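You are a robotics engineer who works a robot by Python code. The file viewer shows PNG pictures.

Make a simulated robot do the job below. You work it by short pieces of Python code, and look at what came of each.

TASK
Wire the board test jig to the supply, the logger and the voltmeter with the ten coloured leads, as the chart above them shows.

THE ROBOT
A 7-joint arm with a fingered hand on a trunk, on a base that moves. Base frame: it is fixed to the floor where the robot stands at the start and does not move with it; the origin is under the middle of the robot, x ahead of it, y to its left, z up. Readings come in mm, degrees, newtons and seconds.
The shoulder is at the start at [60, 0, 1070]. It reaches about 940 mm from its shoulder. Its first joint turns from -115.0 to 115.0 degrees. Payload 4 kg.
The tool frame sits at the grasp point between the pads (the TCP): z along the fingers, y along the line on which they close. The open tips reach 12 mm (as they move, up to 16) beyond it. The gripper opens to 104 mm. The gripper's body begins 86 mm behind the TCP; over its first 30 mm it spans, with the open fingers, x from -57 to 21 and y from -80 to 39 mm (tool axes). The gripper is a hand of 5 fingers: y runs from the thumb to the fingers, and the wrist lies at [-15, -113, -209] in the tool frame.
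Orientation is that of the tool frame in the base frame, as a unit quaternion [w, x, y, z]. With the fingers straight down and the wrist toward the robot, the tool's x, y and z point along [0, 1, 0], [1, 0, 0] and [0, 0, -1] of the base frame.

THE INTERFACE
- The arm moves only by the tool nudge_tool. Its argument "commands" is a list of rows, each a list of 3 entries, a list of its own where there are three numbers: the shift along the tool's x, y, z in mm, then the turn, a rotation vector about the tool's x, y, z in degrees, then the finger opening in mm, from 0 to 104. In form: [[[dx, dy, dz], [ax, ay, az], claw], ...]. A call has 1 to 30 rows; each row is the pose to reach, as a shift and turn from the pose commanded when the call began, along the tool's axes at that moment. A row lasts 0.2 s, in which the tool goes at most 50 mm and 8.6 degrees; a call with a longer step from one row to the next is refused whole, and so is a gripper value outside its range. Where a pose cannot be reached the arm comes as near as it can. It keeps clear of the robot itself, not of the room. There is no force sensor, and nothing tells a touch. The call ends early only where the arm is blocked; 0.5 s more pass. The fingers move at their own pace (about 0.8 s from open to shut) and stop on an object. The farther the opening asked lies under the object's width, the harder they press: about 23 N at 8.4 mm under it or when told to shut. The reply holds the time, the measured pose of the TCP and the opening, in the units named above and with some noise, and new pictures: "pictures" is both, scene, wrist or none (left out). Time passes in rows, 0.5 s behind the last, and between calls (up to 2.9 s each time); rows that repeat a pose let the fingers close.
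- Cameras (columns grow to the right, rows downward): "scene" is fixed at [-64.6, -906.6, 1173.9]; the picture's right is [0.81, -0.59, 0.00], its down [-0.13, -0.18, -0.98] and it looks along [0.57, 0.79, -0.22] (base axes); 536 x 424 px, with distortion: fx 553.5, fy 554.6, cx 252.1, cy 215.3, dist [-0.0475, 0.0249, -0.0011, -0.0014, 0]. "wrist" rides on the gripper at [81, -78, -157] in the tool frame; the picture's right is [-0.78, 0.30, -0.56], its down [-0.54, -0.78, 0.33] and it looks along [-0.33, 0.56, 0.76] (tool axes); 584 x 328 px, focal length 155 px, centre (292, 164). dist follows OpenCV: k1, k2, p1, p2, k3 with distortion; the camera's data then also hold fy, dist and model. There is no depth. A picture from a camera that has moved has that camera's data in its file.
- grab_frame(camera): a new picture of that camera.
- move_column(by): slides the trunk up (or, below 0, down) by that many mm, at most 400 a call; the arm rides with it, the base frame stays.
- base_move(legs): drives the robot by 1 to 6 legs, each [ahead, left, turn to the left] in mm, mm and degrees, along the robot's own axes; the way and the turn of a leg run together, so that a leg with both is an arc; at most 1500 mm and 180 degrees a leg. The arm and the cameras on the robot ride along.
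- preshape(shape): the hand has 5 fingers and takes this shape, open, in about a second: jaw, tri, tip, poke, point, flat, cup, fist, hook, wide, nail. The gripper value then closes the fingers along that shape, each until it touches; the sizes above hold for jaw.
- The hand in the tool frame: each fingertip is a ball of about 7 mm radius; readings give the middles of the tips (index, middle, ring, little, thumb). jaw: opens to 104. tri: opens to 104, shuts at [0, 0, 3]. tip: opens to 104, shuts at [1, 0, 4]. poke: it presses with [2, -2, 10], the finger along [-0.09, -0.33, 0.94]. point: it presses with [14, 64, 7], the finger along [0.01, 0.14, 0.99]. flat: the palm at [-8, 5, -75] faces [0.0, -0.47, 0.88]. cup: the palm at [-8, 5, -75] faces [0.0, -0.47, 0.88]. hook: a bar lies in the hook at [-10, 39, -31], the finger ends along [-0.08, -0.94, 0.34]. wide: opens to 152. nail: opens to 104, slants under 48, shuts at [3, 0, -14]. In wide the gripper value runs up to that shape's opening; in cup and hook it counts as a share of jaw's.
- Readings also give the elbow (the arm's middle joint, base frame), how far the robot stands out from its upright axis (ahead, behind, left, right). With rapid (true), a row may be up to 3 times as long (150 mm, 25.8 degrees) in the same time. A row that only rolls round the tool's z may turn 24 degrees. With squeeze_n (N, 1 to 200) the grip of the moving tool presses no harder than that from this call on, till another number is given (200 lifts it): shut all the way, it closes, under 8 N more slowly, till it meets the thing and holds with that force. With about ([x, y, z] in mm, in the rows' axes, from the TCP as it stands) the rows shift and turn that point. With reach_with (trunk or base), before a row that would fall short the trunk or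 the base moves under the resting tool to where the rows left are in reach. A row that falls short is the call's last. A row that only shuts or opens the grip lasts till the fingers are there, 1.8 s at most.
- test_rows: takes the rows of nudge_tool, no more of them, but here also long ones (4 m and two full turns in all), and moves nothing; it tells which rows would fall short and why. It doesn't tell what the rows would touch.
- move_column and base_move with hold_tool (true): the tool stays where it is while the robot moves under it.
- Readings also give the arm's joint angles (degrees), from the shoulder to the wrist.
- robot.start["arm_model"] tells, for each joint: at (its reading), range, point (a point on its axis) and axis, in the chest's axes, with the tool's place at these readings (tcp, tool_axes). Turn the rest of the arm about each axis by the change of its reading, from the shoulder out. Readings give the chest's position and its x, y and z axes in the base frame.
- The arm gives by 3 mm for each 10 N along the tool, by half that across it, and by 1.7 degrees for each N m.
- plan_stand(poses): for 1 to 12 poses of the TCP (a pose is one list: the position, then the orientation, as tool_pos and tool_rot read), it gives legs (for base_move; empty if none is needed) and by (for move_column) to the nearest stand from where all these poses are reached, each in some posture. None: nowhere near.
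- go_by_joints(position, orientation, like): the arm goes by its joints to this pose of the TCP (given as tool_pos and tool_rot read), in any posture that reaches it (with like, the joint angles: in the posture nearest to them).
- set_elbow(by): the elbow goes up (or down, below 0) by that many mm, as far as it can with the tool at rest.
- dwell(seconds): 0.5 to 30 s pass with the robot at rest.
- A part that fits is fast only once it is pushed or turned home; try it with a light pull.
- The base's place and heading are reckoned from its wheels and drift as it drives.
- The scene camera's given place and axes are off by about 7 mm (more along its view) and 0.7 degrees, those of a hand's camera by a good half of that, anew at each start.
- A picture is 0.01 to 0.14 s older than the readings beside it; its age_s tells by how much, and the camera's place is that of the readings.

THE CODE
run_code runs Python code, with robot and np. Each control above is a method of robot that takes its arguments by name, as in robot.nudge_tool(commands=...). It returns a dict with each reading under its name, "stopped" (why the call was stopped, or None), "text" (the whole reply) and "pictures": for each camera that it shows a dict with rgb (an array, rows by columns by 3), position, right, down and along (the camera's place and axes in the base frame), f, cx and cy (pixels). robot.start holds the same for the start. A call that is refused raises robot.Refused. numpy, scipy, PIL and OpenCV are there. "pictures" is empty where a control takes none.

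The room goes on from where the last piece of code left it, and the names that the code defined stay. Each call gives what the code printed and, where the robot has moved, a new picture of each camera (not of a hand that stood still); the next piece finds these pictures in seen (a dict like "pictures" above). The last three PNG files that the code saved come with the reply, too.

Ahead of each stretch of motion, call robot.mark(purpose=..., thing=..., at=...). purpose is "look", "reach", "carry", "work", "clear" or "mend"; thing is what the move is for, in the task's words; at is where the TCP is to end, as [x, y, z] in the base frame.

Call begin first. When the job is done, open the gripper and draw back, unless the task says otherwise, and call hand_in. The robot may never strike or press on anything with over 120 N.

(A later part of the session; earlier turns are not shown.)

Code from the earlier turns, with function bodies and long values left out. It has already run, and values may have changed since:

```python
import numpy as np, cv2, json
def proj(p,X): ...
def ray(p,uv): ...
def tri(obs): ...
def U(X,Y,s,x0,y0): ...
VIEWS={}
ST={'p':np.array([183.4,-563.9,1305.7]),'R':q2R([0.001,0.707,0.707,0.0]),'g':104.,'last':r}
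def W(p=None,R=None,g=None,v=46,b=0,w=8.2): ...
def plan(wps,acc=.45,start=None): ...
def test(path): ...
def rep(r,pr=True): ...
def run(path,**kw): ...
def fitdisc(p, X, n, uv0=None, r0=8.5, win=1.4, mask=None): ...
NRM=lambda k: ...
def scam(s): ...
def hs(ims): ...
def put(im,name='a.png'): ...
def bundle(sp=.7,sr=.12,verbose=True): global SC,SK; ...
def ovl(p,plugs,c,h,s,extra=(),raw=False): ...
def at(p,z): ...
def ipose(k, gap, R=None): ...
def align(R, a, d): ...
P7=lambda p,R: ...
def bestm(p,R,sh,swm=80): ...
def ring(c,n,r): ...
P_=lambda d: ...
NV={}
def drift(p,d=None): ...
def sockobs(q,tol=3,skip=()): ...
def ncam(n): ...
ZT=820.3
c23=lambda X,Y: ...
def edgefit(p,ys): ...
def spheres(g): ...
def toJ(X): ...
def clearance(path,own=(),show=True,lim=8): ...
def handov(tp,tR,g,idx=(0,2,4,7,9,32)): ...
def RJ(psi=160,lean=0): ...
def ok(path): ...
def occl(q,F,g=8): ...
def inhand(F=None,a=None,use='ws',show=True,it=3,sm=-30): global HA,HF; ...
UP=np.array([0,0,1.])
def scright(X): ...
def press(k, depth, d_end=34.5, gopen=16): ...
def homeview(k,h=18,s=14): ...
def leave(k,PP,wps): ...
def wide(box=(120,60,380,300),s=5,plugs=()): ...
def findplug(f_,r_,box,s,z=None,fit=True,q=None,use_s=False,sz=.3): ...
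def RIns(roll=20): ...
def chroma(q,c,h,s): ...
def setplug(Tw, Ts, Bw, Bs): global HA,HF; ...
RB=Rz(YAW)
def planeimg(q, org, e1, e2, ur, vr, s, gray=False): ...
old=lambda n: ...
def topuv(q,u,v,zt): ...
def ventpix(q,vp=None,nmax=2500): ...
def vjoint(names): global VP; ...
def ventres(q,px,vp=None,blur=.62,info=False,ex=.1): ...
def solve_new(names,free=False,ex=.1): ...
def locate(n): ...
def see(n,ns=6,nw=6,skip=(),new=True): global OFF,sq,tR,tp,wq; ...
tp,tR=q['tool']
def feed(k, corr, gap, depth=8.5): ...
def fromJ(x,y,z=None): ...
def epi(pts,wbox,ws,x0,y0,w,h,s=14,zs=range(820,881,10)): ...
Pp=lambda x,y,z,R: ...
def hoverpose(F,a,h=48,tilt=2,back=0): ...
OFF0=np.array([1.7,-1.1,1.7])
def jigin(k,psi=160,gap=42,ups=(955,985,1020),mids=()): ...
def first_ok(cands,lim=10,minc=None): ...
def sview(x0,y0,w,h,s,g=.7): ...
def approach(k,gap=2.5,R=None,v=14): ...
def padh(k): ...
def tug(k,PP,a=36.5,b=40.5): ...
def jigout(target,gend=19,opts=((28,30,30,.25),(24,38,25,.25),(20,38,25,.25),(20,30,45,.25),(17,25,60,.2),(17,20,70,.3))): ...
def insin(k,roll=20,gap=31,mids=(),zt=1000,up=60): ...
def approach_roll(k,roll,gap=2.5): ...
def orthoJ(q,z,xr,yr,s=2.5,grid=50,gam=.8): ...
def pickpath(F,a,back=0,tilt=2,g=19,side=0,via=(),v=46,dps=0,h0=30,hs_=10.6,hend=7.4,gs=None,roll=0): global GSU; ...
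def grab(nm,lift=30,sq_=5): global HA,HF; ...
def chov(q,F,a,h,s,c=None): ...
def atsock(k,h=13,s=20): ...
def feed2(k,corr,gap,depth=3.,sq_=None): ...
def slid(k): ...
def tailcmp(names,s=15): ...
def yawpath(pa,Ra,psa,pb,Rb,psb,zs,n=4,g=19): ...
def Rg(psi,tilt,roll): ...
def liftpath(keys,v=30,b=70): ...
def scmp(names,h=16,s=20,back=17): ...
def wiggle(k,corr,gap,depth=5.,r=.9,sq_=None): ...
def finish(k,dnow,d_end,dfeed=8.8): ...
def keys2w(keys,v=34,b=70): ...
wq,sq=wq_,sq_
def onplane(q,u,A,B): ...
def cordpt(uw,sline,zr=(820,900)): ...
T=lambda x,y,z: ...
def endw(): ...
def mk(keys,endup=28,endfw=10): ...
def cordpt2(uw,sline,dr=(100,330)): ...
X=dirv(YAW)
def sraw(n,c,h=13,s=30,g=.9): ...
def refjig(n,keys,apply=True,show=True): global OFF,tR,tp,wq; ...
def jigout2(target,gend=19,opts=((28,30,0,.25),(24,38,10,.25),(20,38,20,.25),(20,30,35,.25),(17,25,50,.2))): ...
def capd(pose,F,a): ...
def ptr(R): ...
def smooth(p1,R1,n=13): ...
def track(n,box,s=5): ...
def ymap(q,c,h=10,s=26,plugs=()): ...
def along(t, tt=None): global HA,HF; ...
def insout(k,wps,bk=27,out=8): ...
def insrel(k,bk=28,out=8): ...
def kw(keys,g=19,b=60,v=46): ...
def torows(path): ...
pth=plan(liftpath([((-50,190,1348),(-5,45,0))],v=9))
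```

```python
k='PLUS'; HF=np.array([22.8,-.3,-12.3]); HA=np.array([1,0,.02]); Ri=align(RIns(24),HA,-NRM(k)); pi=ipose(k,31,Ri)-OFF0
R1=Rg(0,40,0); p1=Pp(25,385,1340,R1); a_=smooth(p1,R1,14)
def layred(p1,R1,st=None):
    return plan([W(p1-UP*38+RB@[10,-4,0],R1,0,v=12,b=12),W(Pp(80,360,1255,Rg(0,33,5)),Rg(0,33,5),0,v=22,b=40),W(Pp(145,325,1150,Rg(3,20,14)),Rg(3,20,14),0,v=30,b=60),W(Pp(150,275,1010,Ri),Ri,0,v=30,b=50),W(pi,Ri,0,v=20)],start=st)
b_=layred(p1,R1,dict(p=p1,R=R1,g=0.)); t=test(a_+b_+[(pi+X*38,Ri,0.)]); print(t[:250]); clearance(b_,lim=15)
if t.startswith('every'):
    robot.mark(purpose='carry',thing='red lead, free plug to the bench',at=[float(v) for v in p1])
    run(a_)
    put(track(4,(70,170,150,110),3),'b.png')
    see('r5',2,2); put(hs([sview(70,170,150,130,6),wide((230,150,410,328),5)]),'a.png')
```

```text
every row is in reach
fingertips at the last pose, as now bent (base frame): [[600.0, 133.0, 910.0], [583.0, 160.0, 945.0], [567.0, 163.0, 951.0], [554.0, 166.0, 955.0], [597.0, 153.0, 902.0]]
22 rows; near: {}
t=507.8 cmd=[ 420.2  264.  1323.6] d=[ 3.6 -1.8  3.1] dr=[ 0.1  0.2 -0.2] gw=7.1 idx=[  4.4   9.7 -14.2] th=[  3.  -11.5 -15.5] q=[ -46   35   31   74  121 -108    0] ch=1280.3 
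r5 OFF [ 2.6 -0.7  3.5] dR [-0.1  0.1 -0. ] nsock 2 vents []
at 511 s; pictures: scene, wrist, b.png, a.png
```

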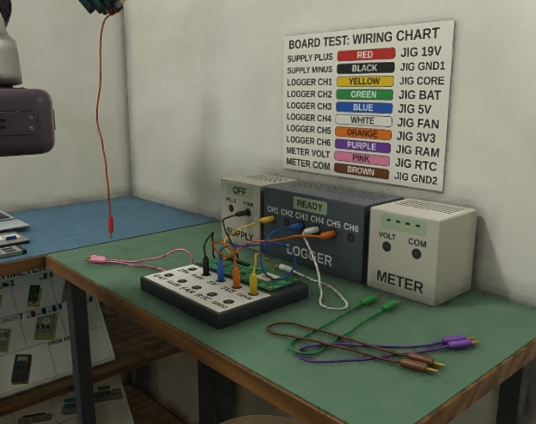

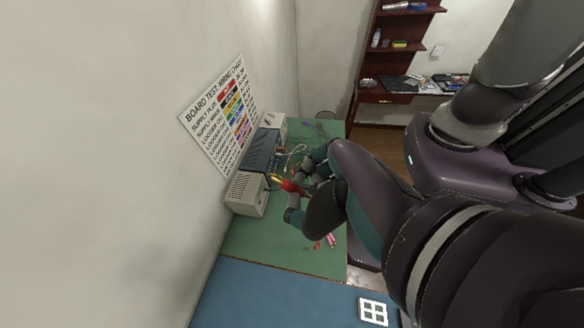

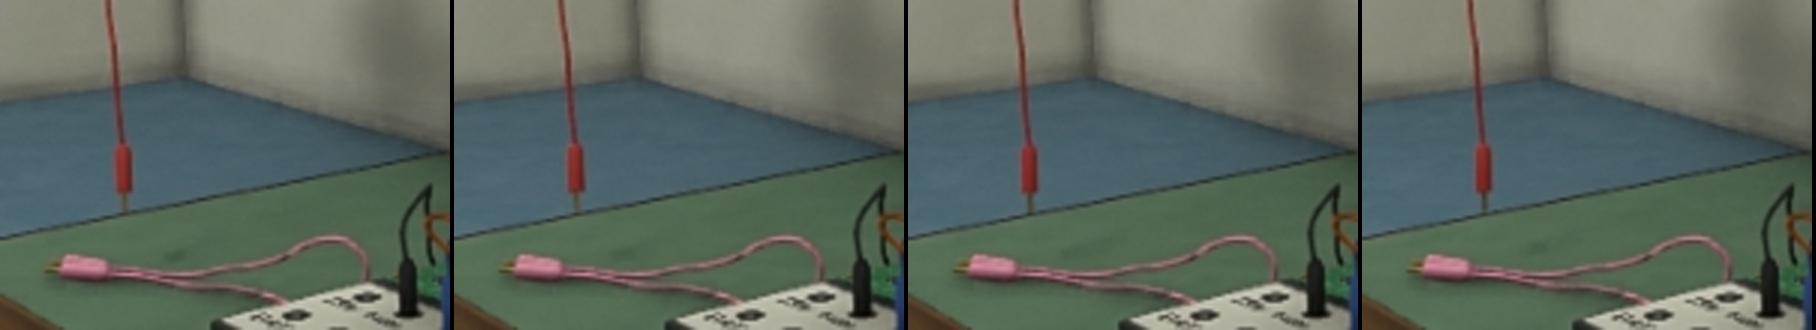

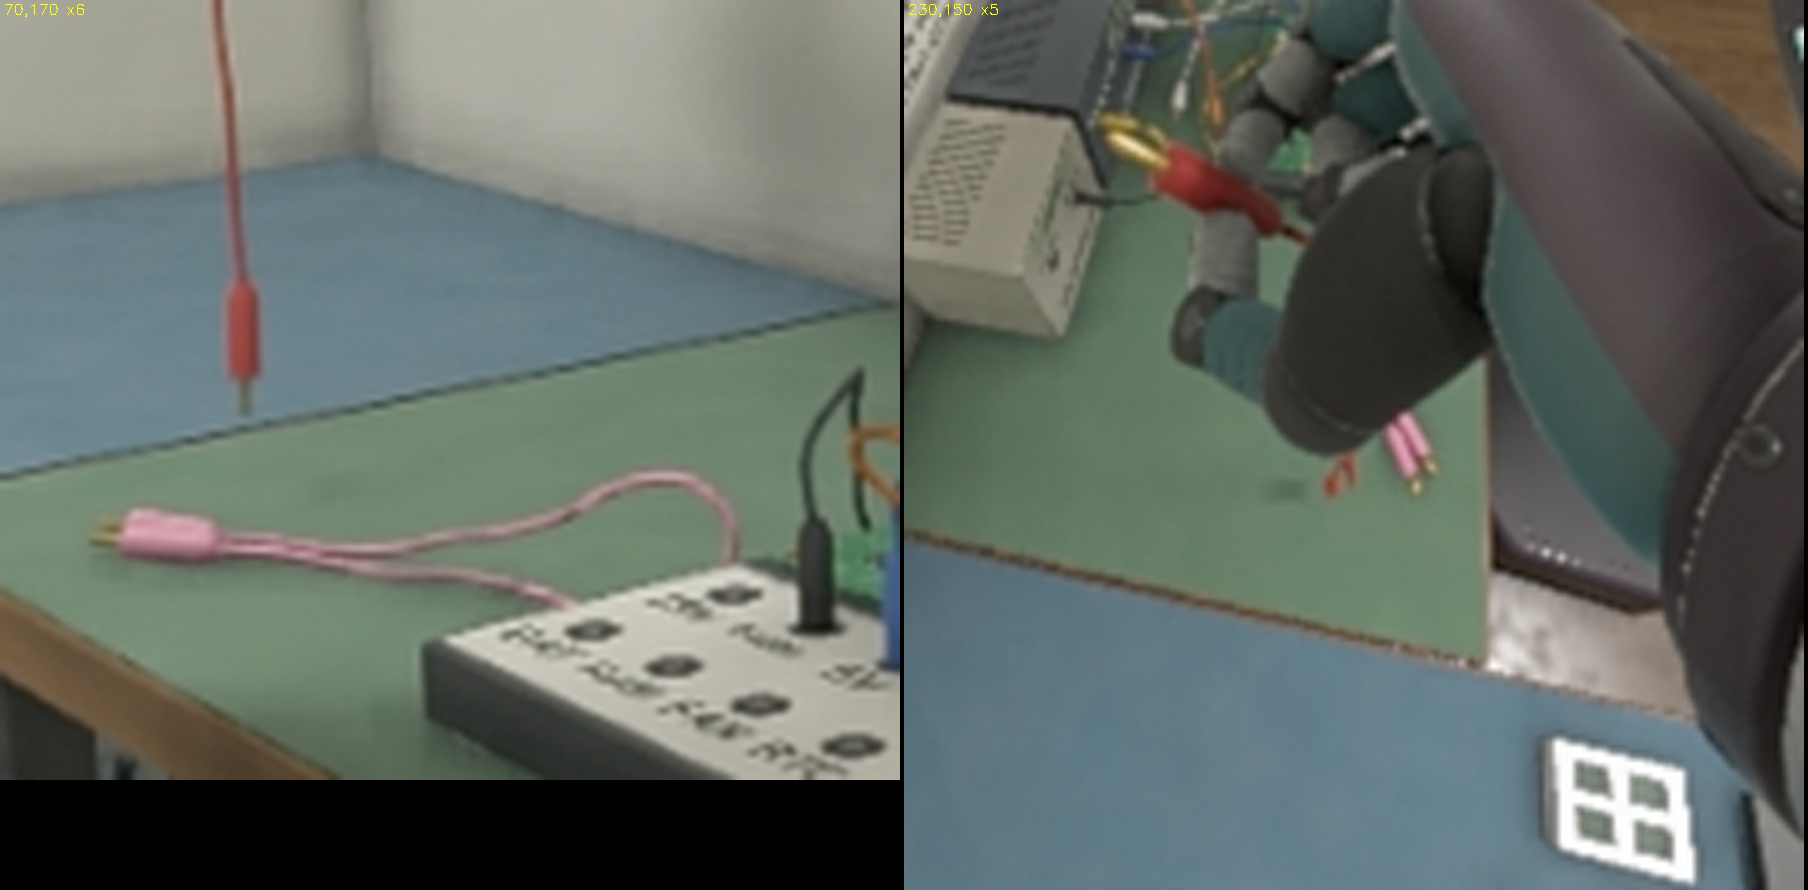

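```python
print(toJ(tri([(sq,U(245,412,6,70,170)),(wq,U(1331-904,488,5,230,150))])[0]))
b_=layred(ST['p']-UP*6,ST['R']); ok(b_)
robot.mark(purpose='carry',thing='red lead plug to supply PLUS',at=[float(v) for v in pi])
run(b_)
see('r6',16,8); o=inhand(); put(sview(70,170,220,130,7),'b.png'); F=tp+tR@HF; a=tR@HA; put(ymap(sq,F+8*a,plugs=[(F,a)]),'c.png')
```

```text
[-21.27 363.87   6.45]
t=517.4 cmd=[556.6 133.4 891.8] d=[ 0.5 -2.3  0.6] dr=[-0.1  0.2 -0.3] gw=7.0 idx=[  4.4   9.7 -14.2] th=[  1.9 -12.6 -15.3] q=[ -35   94   21   38  114 -100  -33] ch=1279.6 
r6 OFF [ 0.2 -1.9  1.4] dR [-0.3  0.1 -0.1] nsock 0 vents [(0, 800, -106, 5.5)]
HF [ 22.77  -1.22 -14.16] HA [ 1.   -0.03 -0.04] tip [ 37.75  -1.7  -14.82] sd [0.35 0.44 0.29 0.55 0.35] [7.8, 15.1]
at 517 s; pictures: scene, wrist, a.png, b.png, c.png
```

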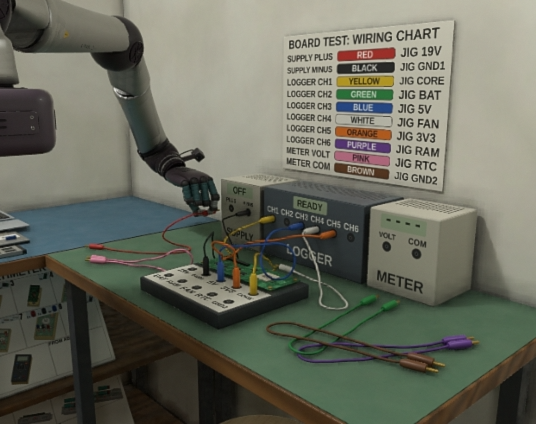

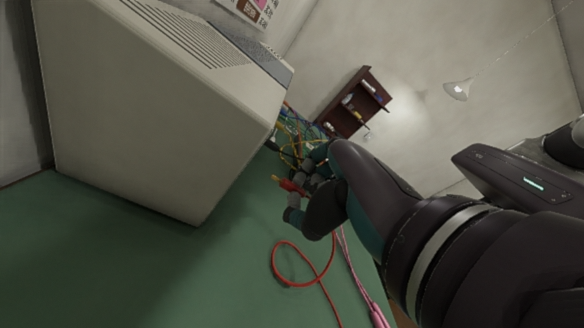

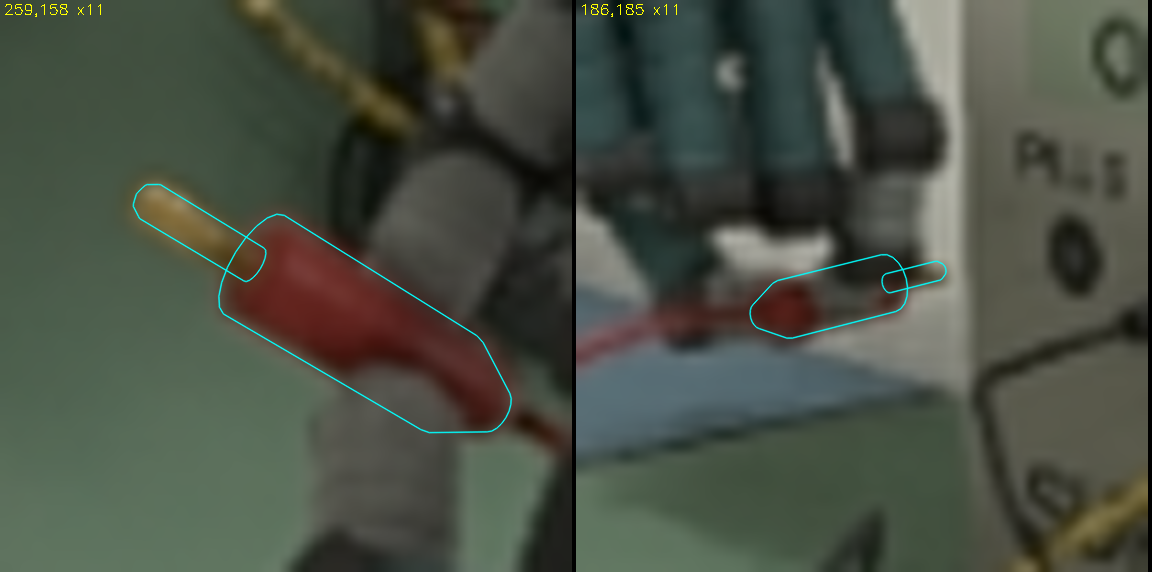

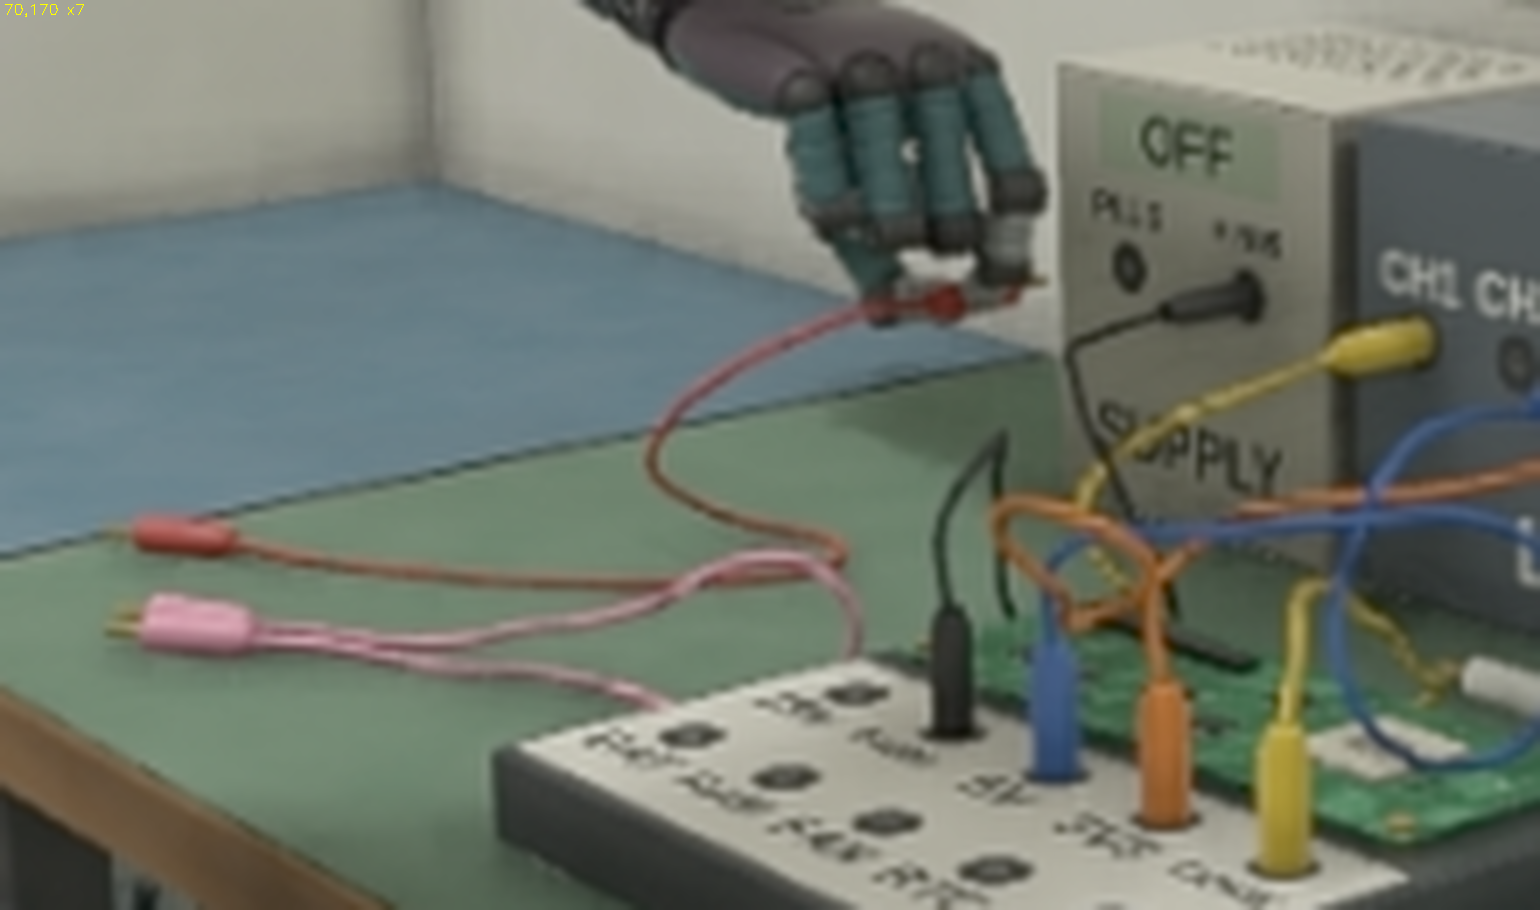

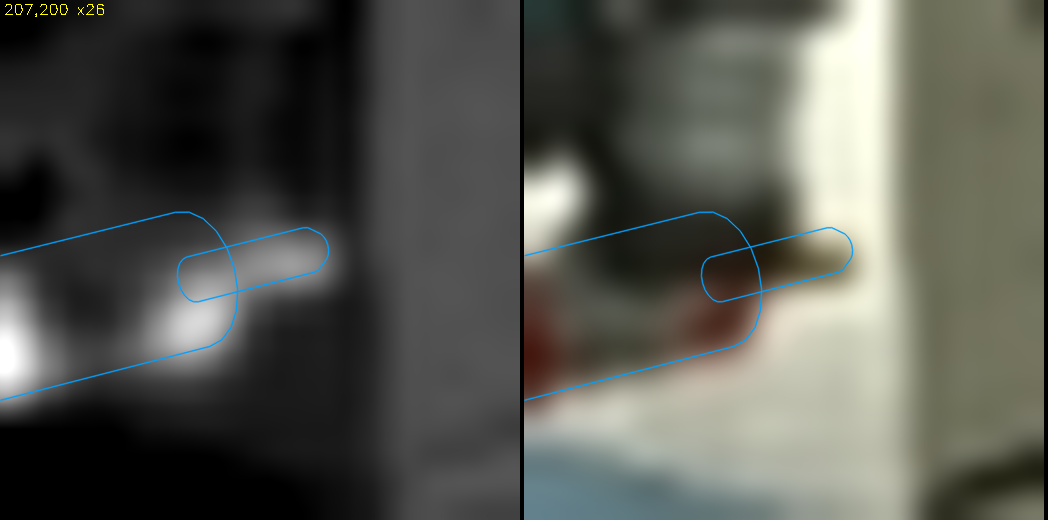

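```python
along(0.9,1.1)
approach(k,2.5)
see('r7',16,8); atsock(k); put(ymap(sq,SK[k]+6*NRM(k),plugs=[(tp+tR@HF,tR@HA)]),'b.png')
```

```text
HF [ 22.47  -0.81 -13.42] HA [ 1.   -0.03 -0.03] tip [ 37.46  -1.2  -13.89]
4 rows; near: {}
t=518.7 cmd=[586.1 137.1 892.1] d=[ 1.3 -0.7  0.2] dr=[-0.2  0.4 -0.4] gw=7.0 idx=[  4.4   9.7 -14.2] th=[  1.9 -12.6 -15.3] q=[ -38  105   20   10  113 -108  -49] ch=1279.6 
r7 OFF [ 0.2 -0.2  0.8] dR [-0.3  0.4 -0.2] nsock 0 vents [(0, 800, -102, 5.2)]
tip-mouth [-2.24  1.61 -0.89]
mouth px [340. 266.] tip px [317. 274.]
at 519 s; pictures: scene, wrist, a.png, b.png
```

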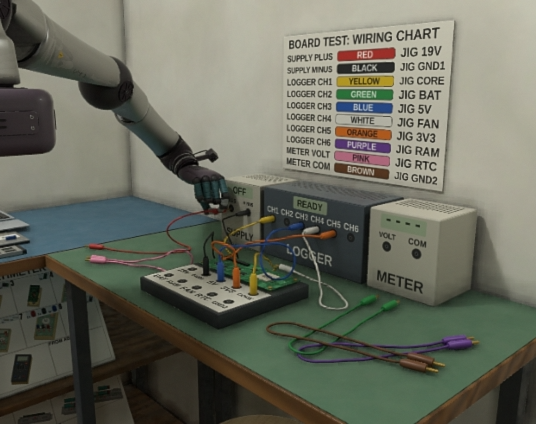

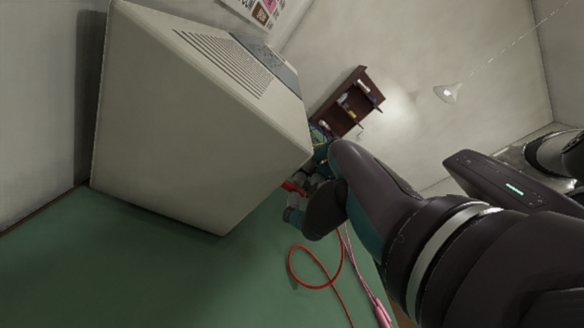

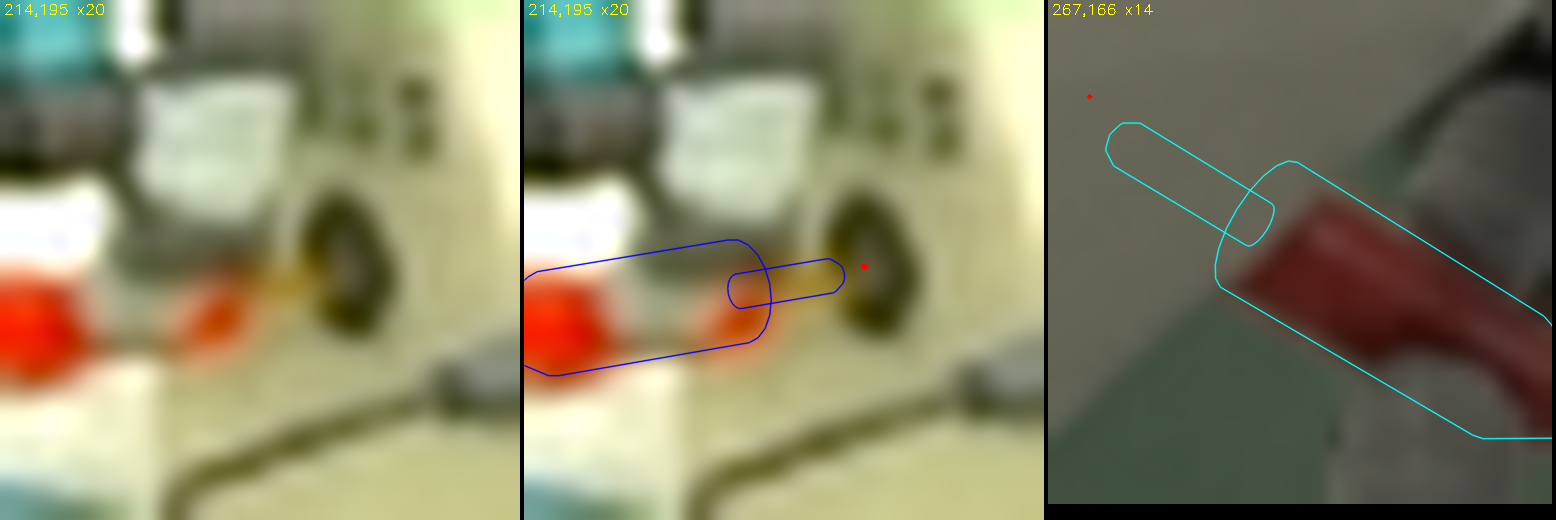

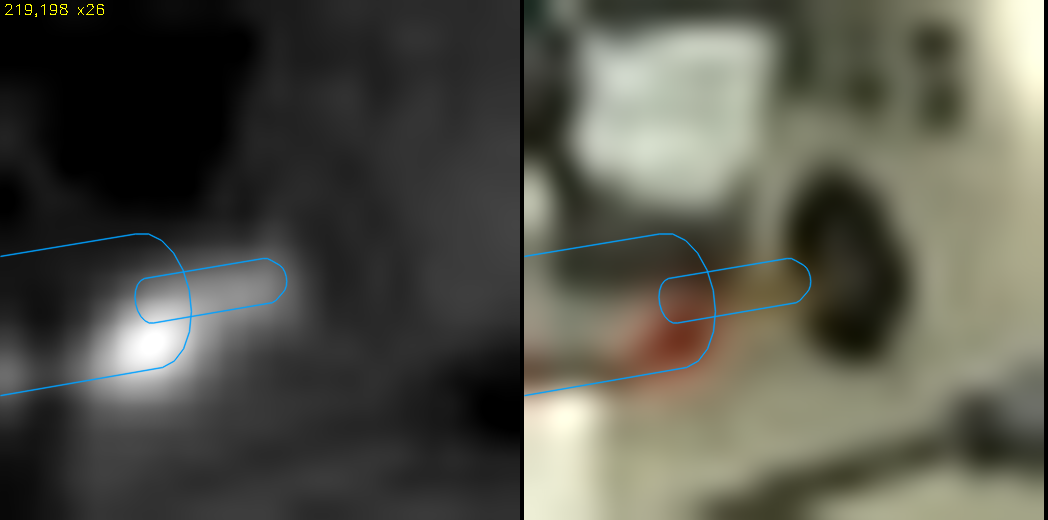

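```python
R=ST['R']; p0=ST['p']+RB@[0,-1.5,1.3]
print(test([(p0+X*d,R,0.) for d in (2,5,8,11,13,16)])[:400])
print(robot.start['arm_model'])
```

```text
would fall short: row 4, 5, 6 (row 4: joint 4 at its end (1 is at the shoulder); short by 5.0 mm and 0.0 degrees; the last pose is in reach with the trunk moved by -50.0 mm; with reach_with the robot looks for a place from which the rows are in reach)
fingertips at the last pose, as now bent (base frame): [[608.0, 134.0, 911.0], [594.0, 161.0, 947.0], [578.0, 165.0, 953.0], [566.0, 168.0, 958.0], 
{'at': [44.59, 10.08, -49.44, 99.96, 45.36, 80.39, -104.6], 'range': [[-112.0, 112.0], [-18.0, 155.0], [-147.0, 147.0], [2.0, 152.0], [-164.0, 164.0], [-115.0, 115.0], [-172.0, 172.0]], 'point': [[59.8, 0.3, -99.9], [59.8, 0.3, 0.1], [72.8, -12.5, 103.5], [103.3, -42.5, 344.8], [92.4, -149.4, 313.2], [69.1, -376.6, 246.0], [111.3, -376.6, 190.2]], 'axis': [[0.0002, -0.0003, -1.0], [0.702, 0.7122, -0.0001], [0.1244, -0.1225, 0.9846], [0.9892, -0.062, -0.1327], [-0.0977, -0.9544, -0.282], [0.7728, -0.2513, 0.5828], [0.602, -0.0006, -0.7985]], 'slides': [False, False, False, False, False, False, False], 'tcp': [182.6, -361.8, 36.8], 'tool_axes': [[-0.0003, 1.0, -0.001], [1.0, 0.0003, 0.0003], [0.0003, -0.001, -1.0]]}
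at 519 s; pictures: scene, wrist
```

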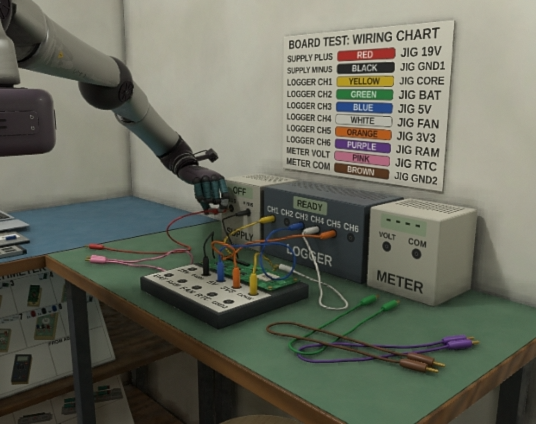

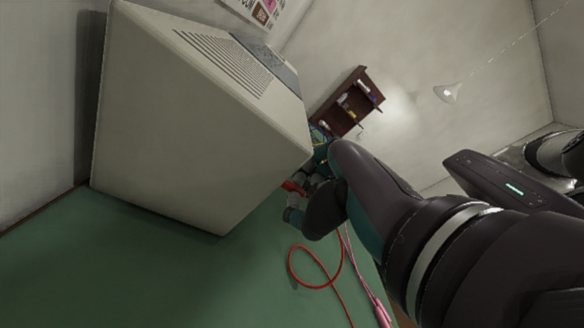

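```python
robot.mark(purpose='carry',thing='red lead plug to supply PLUS',at=[float(v) for v in p0])
run([(p0-X*5,R,0.)])
r=robot.move_column(by=-60,hold_tool=True); rep(r); print(r['text'][:120])
see('r8',12,8); atsock(k)
print(test([(p0+X*d,R,0.) for d in (2,5,8,11,13,16)])[:100])
```

```text
t=519.5 cmd=[581.3 135.2 893.4] d=[-0.3 -1.2 -0.9] dr=[-0.1  0.2 -0.2] gw=7.0 idx=[  4.4   9.7 -14.2] th=[  1.9 -12.6 -15.3] q=[ -37  102   21   18  113 -106  -45] ch=1279.6 
t=521.0 cmd=[581.3 135.2 893.4] d=[ 1.4 -0.8  1.6] dr=[-0.1  0.2 -0.2] gw=7.0 idx=[  4.4   9.7 -14.2] th=[  1.9 -12.6 -15.3] q=[ -35   90   20   32  116 -106  -42] ch=1219.8 
clock: 521.0
tool_pos: [582.7, 134.4, 895.0]
tool_rot: [0.209, 0.977, 0.032, -0.004]
grip_width: 7.0
shape: nail
fingert
r8 OFF [-0.1 -0.8  1.3] dR [-0.3  0.3 -0.1] nsock 0 vents [(0, 800, -99, 5.6)]
tip-mouth [-7.64 -0.36  0.93]
mouth px [340. 266.] tip px [291. 268.]
every row is in reach
fingertips at the last pose, as now bent (base frame): [[607.0, 134.0, 910.0],
at 521 s; pictures: scene, wrist, a.png
```

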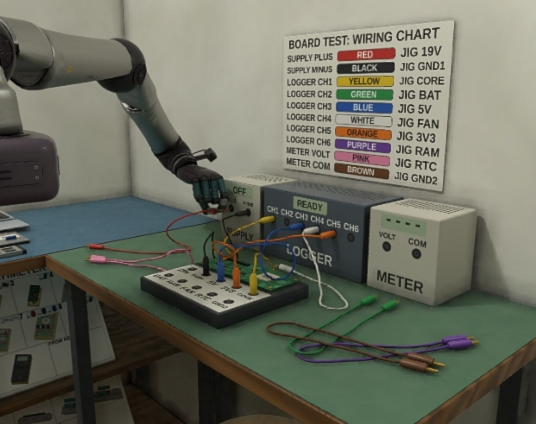

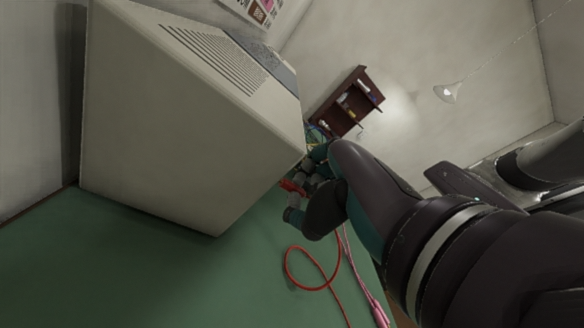

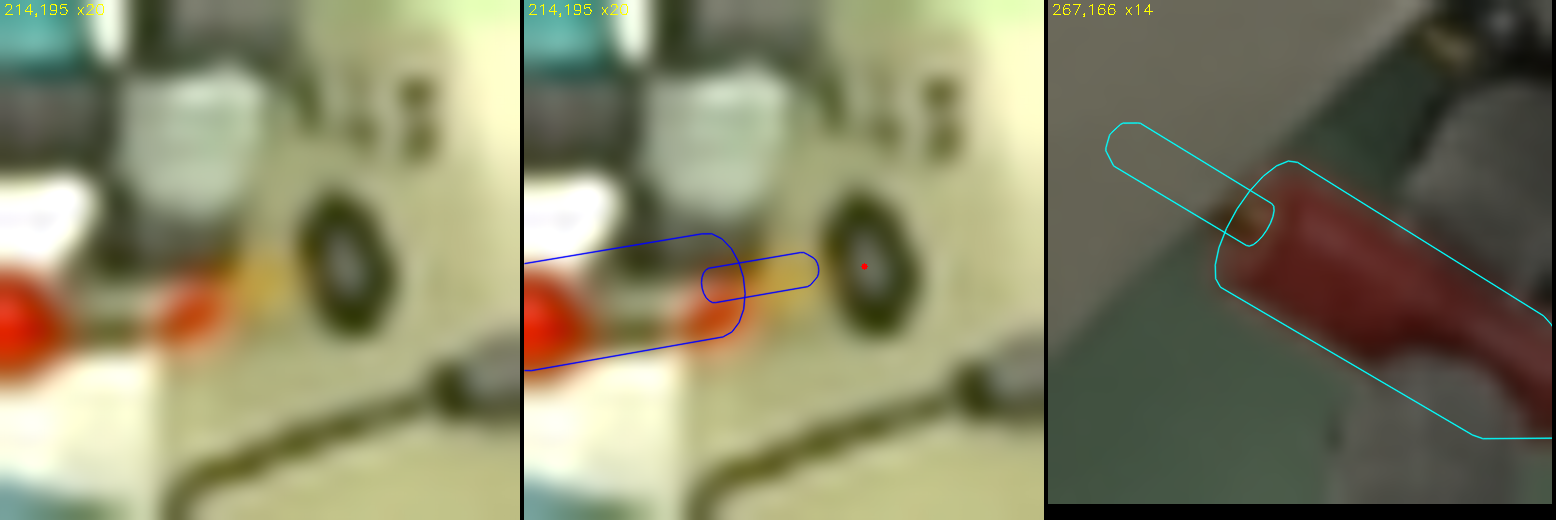

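```python
for n in NV:
    o=NV[n].get('o') or {}
    if 'PLUS' in o and len(o)>=4:
        q=ncam(n); out=[]
        for kk in ('PLUS','MINUS'):
            if kk in o:
                r_=ray(q,o[kk]); t=((SK[kk]-q['position'])@NRM(kk))/(r_@NRM(kk)); out.append((kk,(RB.T@(q['position']+t*r_-SK[kk]))[1:].round(1).tolist()))
        print(n,len(o),np.round(toJ(q['position'])),out)
s_=scam(VIEWS['b2x'][0])
for kk in ('PLUS','MINUS','CH2','CH6','VOLT','COM','19V','BAT','RAM','FAN','RTC','GND2'):
    s_=scam(VIEWS['k12' if kk!='x' else 'b2x'][0]); f=fitdisc(s_,SK[kk],NRM(kk)); print(kk,(f[0]-proj(s_,SK[kk])[0]).round(2) if f else None)
```

```text
y3 8 [-173.  -91.   -4.] [('PLUS', [0.0, -0.1])]
o0 10 [104. 279. 236.] [('PLUS', [0.1, 0.0]), ('MINUS', [-0.2, -0.4])]
o3 7 [-157.  201.  148.] [('PLUS', [-0.1, -0.0]), ('MINUS', [0.1, 0.1])]
o4 4 [ 88. 461. 173.] [('PLUS', [-0.2, -0.1])]
o5 4 [ 64. 463. 160.] [('PLUS', [-0.0, 0.1]), ('MINUS', [-0.3, -0.3])]
o6 5 [-169.  -46.   -6.] [('PLUS', [0.1, -0.2])]
o12 4 [ 10. 358. 165.] [('PLUS', [-0.0, -0.0]), ('MINUS', [0.1, 0.0])]
b2l 4 [-191.    2.   18.] [('PLUS', [-0.1, -0.1]), ('MINUS', [0.2, -0.1])]
b2l2 4 [-200.    2.   10.] [('PLUS', [-0.0, -0.1]), ('MINUS', [0.0, -0.2])]
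b2u 11 [-200.    2.   79.] [('PLUS', [0.3, -0.2]), ('MINUS', [0.4, -0.1])]
r2 4 [-77. 286. 598.] [('PLUS', [0.1, -0.4])]
PLUS [0.07 0.03]
MINUS [-0.35  0.24]
CH2 [0.02 0.  ]
CH6 [-0.01  0.03]
VOLT [0.01 0.06]
COM [-0.01  0.06]
19V [0.02 0.04]
BAT [-0.01  0.11]
RAM [-0.06 -0.08]
FAN [-0.01 -0.02]
RTC [0.01 0.01]
GND2 [-0.04  0.02]
at 521 s; pictures: none, as the robot has not moved
```

```python
def wiggle2(k,corr,gap,depth=5.2,r=.9,sq_=10):
    n=NRM(k); R=ST['R']; p0=ST['p']+RB@np.array(corr,float)-n*gap
    e1=RB@[0,1,0]; e2=np.cross(n,e1)
    robot.mark(purpose='work',thing='plug into %s'%k,at=[float(v) for v in p0-n*15])
    rows=([(p0+n*2.2,R,0.)] if gap>4 else [])+[(p0-n*.3,R,0.)]+[(p0-n*d+r*(np.cos(t)*e1+np.sin(t)*e2),R,0.) for d,t in zip((1.6,2.1,2.6,3.1,3.6),np.radians((180,270,0,90,180)))]+[(p0-n*depth,R,0.)]
    run(rows,squeeze_n=sq_)
wiggle2(k,(0,.2,-.1),7.6)
see('r9',12,6); put(scmp(['r8','r9']),'a.png'); put(tailcmp(['r8','r9']),'b.png')
```

```text
t=523.1 cmd=[594.  136.6 893.3] d=[-1.  -1.8  1.1] dr=[-0.3  0.3 -0.3] gw=5.8 idx=[  4.2   8.  -14.5] th=[  2.8 -10.1 -16.1] q=[ -36   94   20   25  115 -108  -46] ch=1219.9 
r9 OFF [-0.8 -1.   0.4] dR [-0.3  0.3 -0.1] nsock 0 vents [(0, 800, -99, 6.3)]
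at 523 s; pictures: scene, wrist, a.png, b.png
```

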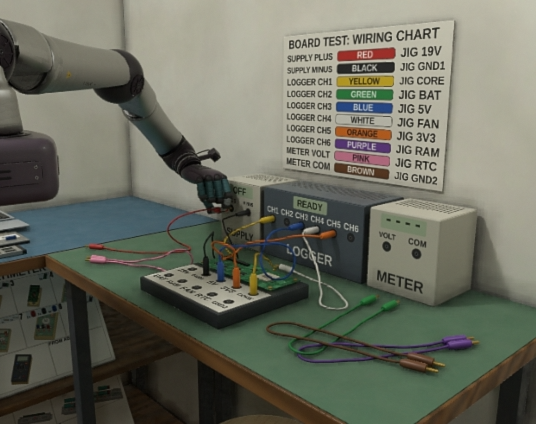

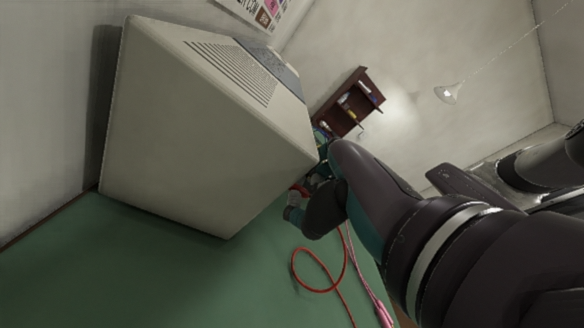

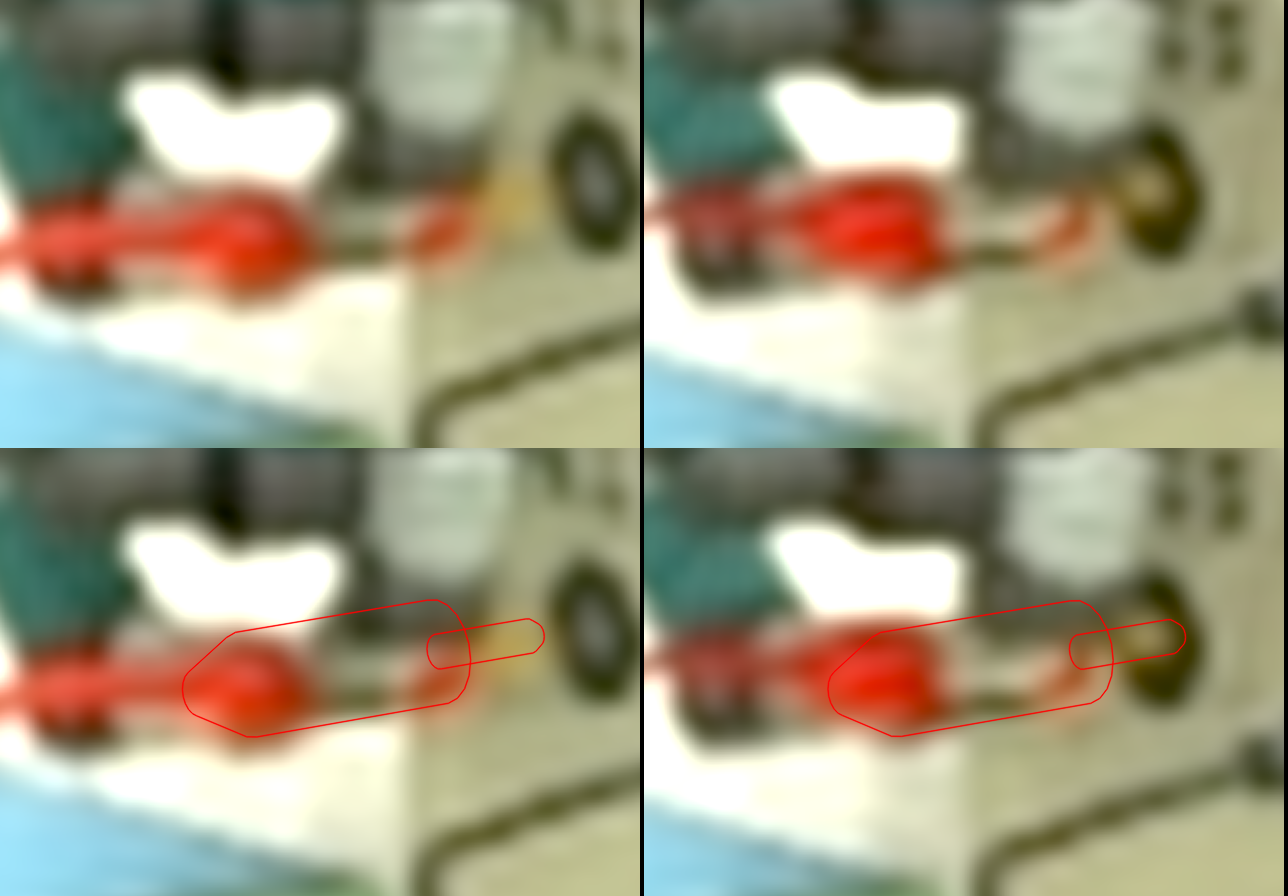

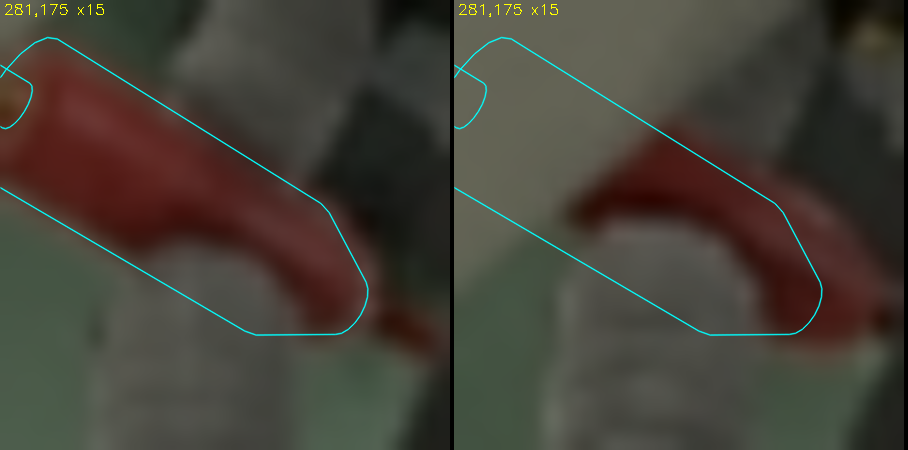

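```python
R=ST['R']; p=ST['p']-X*24
robot.mark(purpose='mend',thing='red plug, off the rim of PLUS',at=[float(v) for v in p])
run(plan([W(p,R,0,v=12)]),squeeze_n=9)
HF=HF+[-4,0,0]
see('r10',24,10); o=inhand(); F=tp+tR@HF; a=tR@HA; put(ymap(sq,F+8*a,plugs=[(F,a)]),'c.png'); print(RB.T@(F+15*a-SK[k]))
```

```text
t=524.2 cmd=[570.1 134.2 893.3] d=[-0.4 -1.6  0.9] dr=[-0.2  0.2 -0.2] gw=5.0 idx=[  4.2   8.  -14.5] th=[  2.8 -10.1 -16.1] q=[ -34   89   21   36  116 -106  -39] ch=1219.9 
r10 OFF [ 0.  -0.7  0.6] dR [-0.3  0.4 -0.1] nsock 0 vents [(0, 800, -99, 5.9)]
HF [ 19.24   0.83 -13.44] HA [ 1.   -0.   -0.04] tip [ 34.23   0.81 -14.06] sd [0.48 0.6  0.41 0.66 0.44] [9.2, 10.8]
[-22.64  -1.74   1.2 ]
at 524 s; pictures: scene, wrist, a.png, c.png
```

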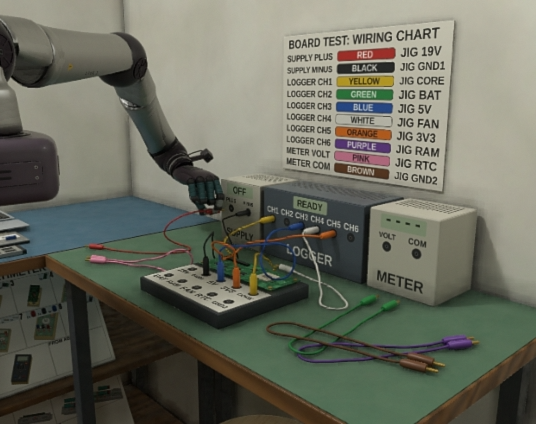

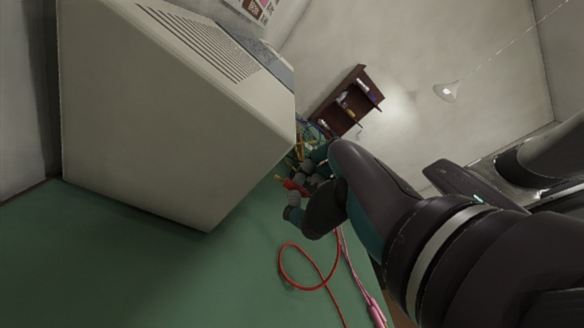

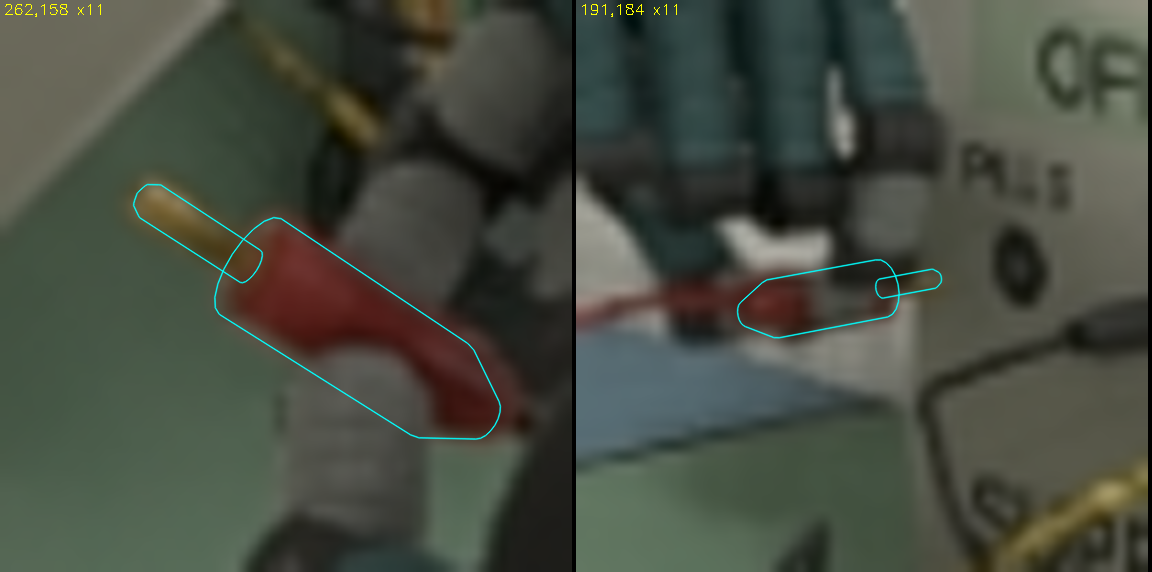

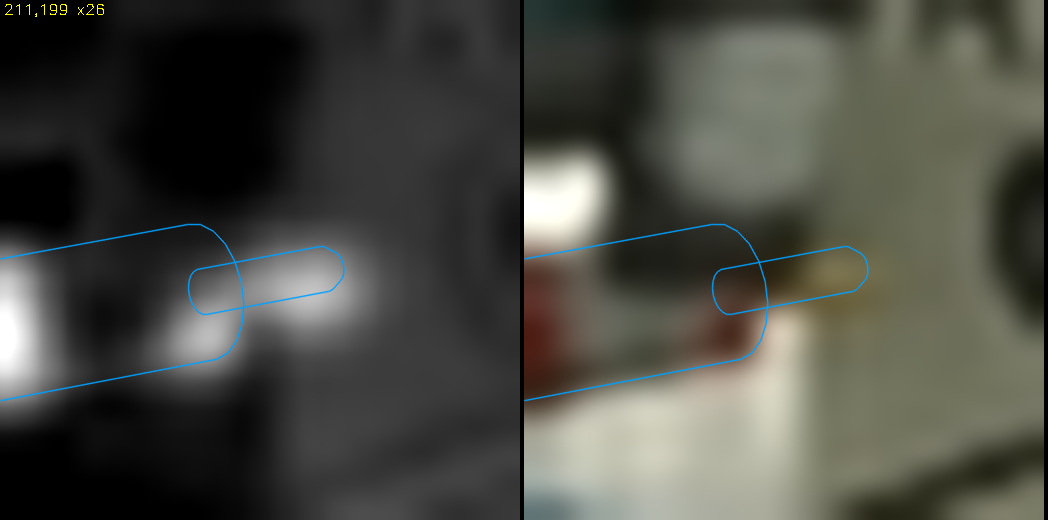

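```python
def zoomw(x0,y0,w,h,s,g=.75,q=None):
    q=wq if q is None else q; I=q['rgbf'][y0:y0+h,x0:x0+w]; m=I.mean(2,keepdims=True); J=np.clip((m+(I-m)*1.3)/np.percentile(I,99.5),0,1)**g*255
    im=cv2.resize(J.astype(np.uint8),None,fx=s,fy=s,interpolation=cv2.INTER_LANCZOS4); cv2.putText(im,f'{x0},{y0} x{s}',(3,14),0,.5,(255,255,0),1); return im
put(hs([zoomw(270,168,46,36,22),zoomw(196,200,34,20,26,q=sq)]),'a.png')
```

```text
at 524 s; pictures: a.png
```

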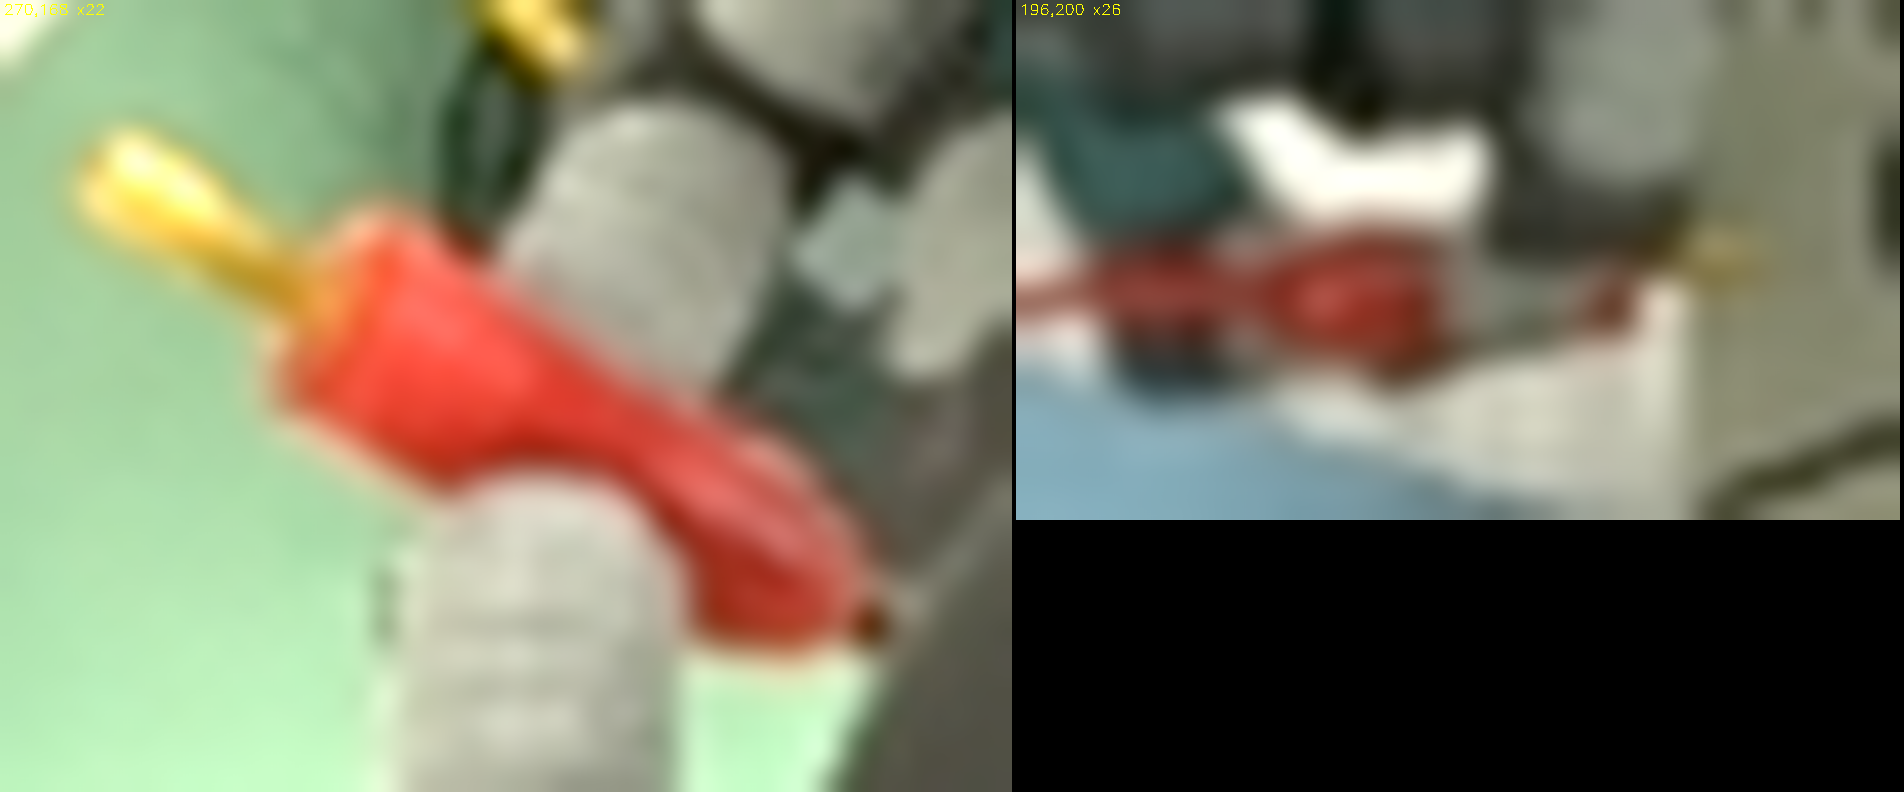

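```python
setplug(U(100,165,22,270,168),U(730,254,26,196,200),U(835,600,22,270,168),U(249,298,26,196,200))
F=tp+tR@HF; a=tR@HA; print(RB.T@(F+15*a-SK[k]), RB.T@a)
put(hs([ovl(wq,[(F,a)],F-8*a,26,12),ovl(sq,[(F,a)],F-8*a,20,16)]),'a.png'); put(ymap(sq,F+8*a,plugs=[(F,a)]),'c.png')
print(tri([(wq,U(835,600,22,270,168)),(sq,U(249,298,26,196,200))]), F-34.5*a)
```

```text
tip [ 33.67   1.52 -12.74] HA [ 1.   -0.    0.04] at pads [  3.     1.63 -13.86] [[0.07, 0.14], [0.08, -0.02]]
[-23.27  -2.91   0.3 ] [ 1.   -0.05 -0.06]
(array([553.69, 136.9 , 908.22]), [array([0.27, 0.31]), array([0.23, 0.01])]) [554.45 136.97 908.28]
at 524 s; pictures: a.png, c.png
```

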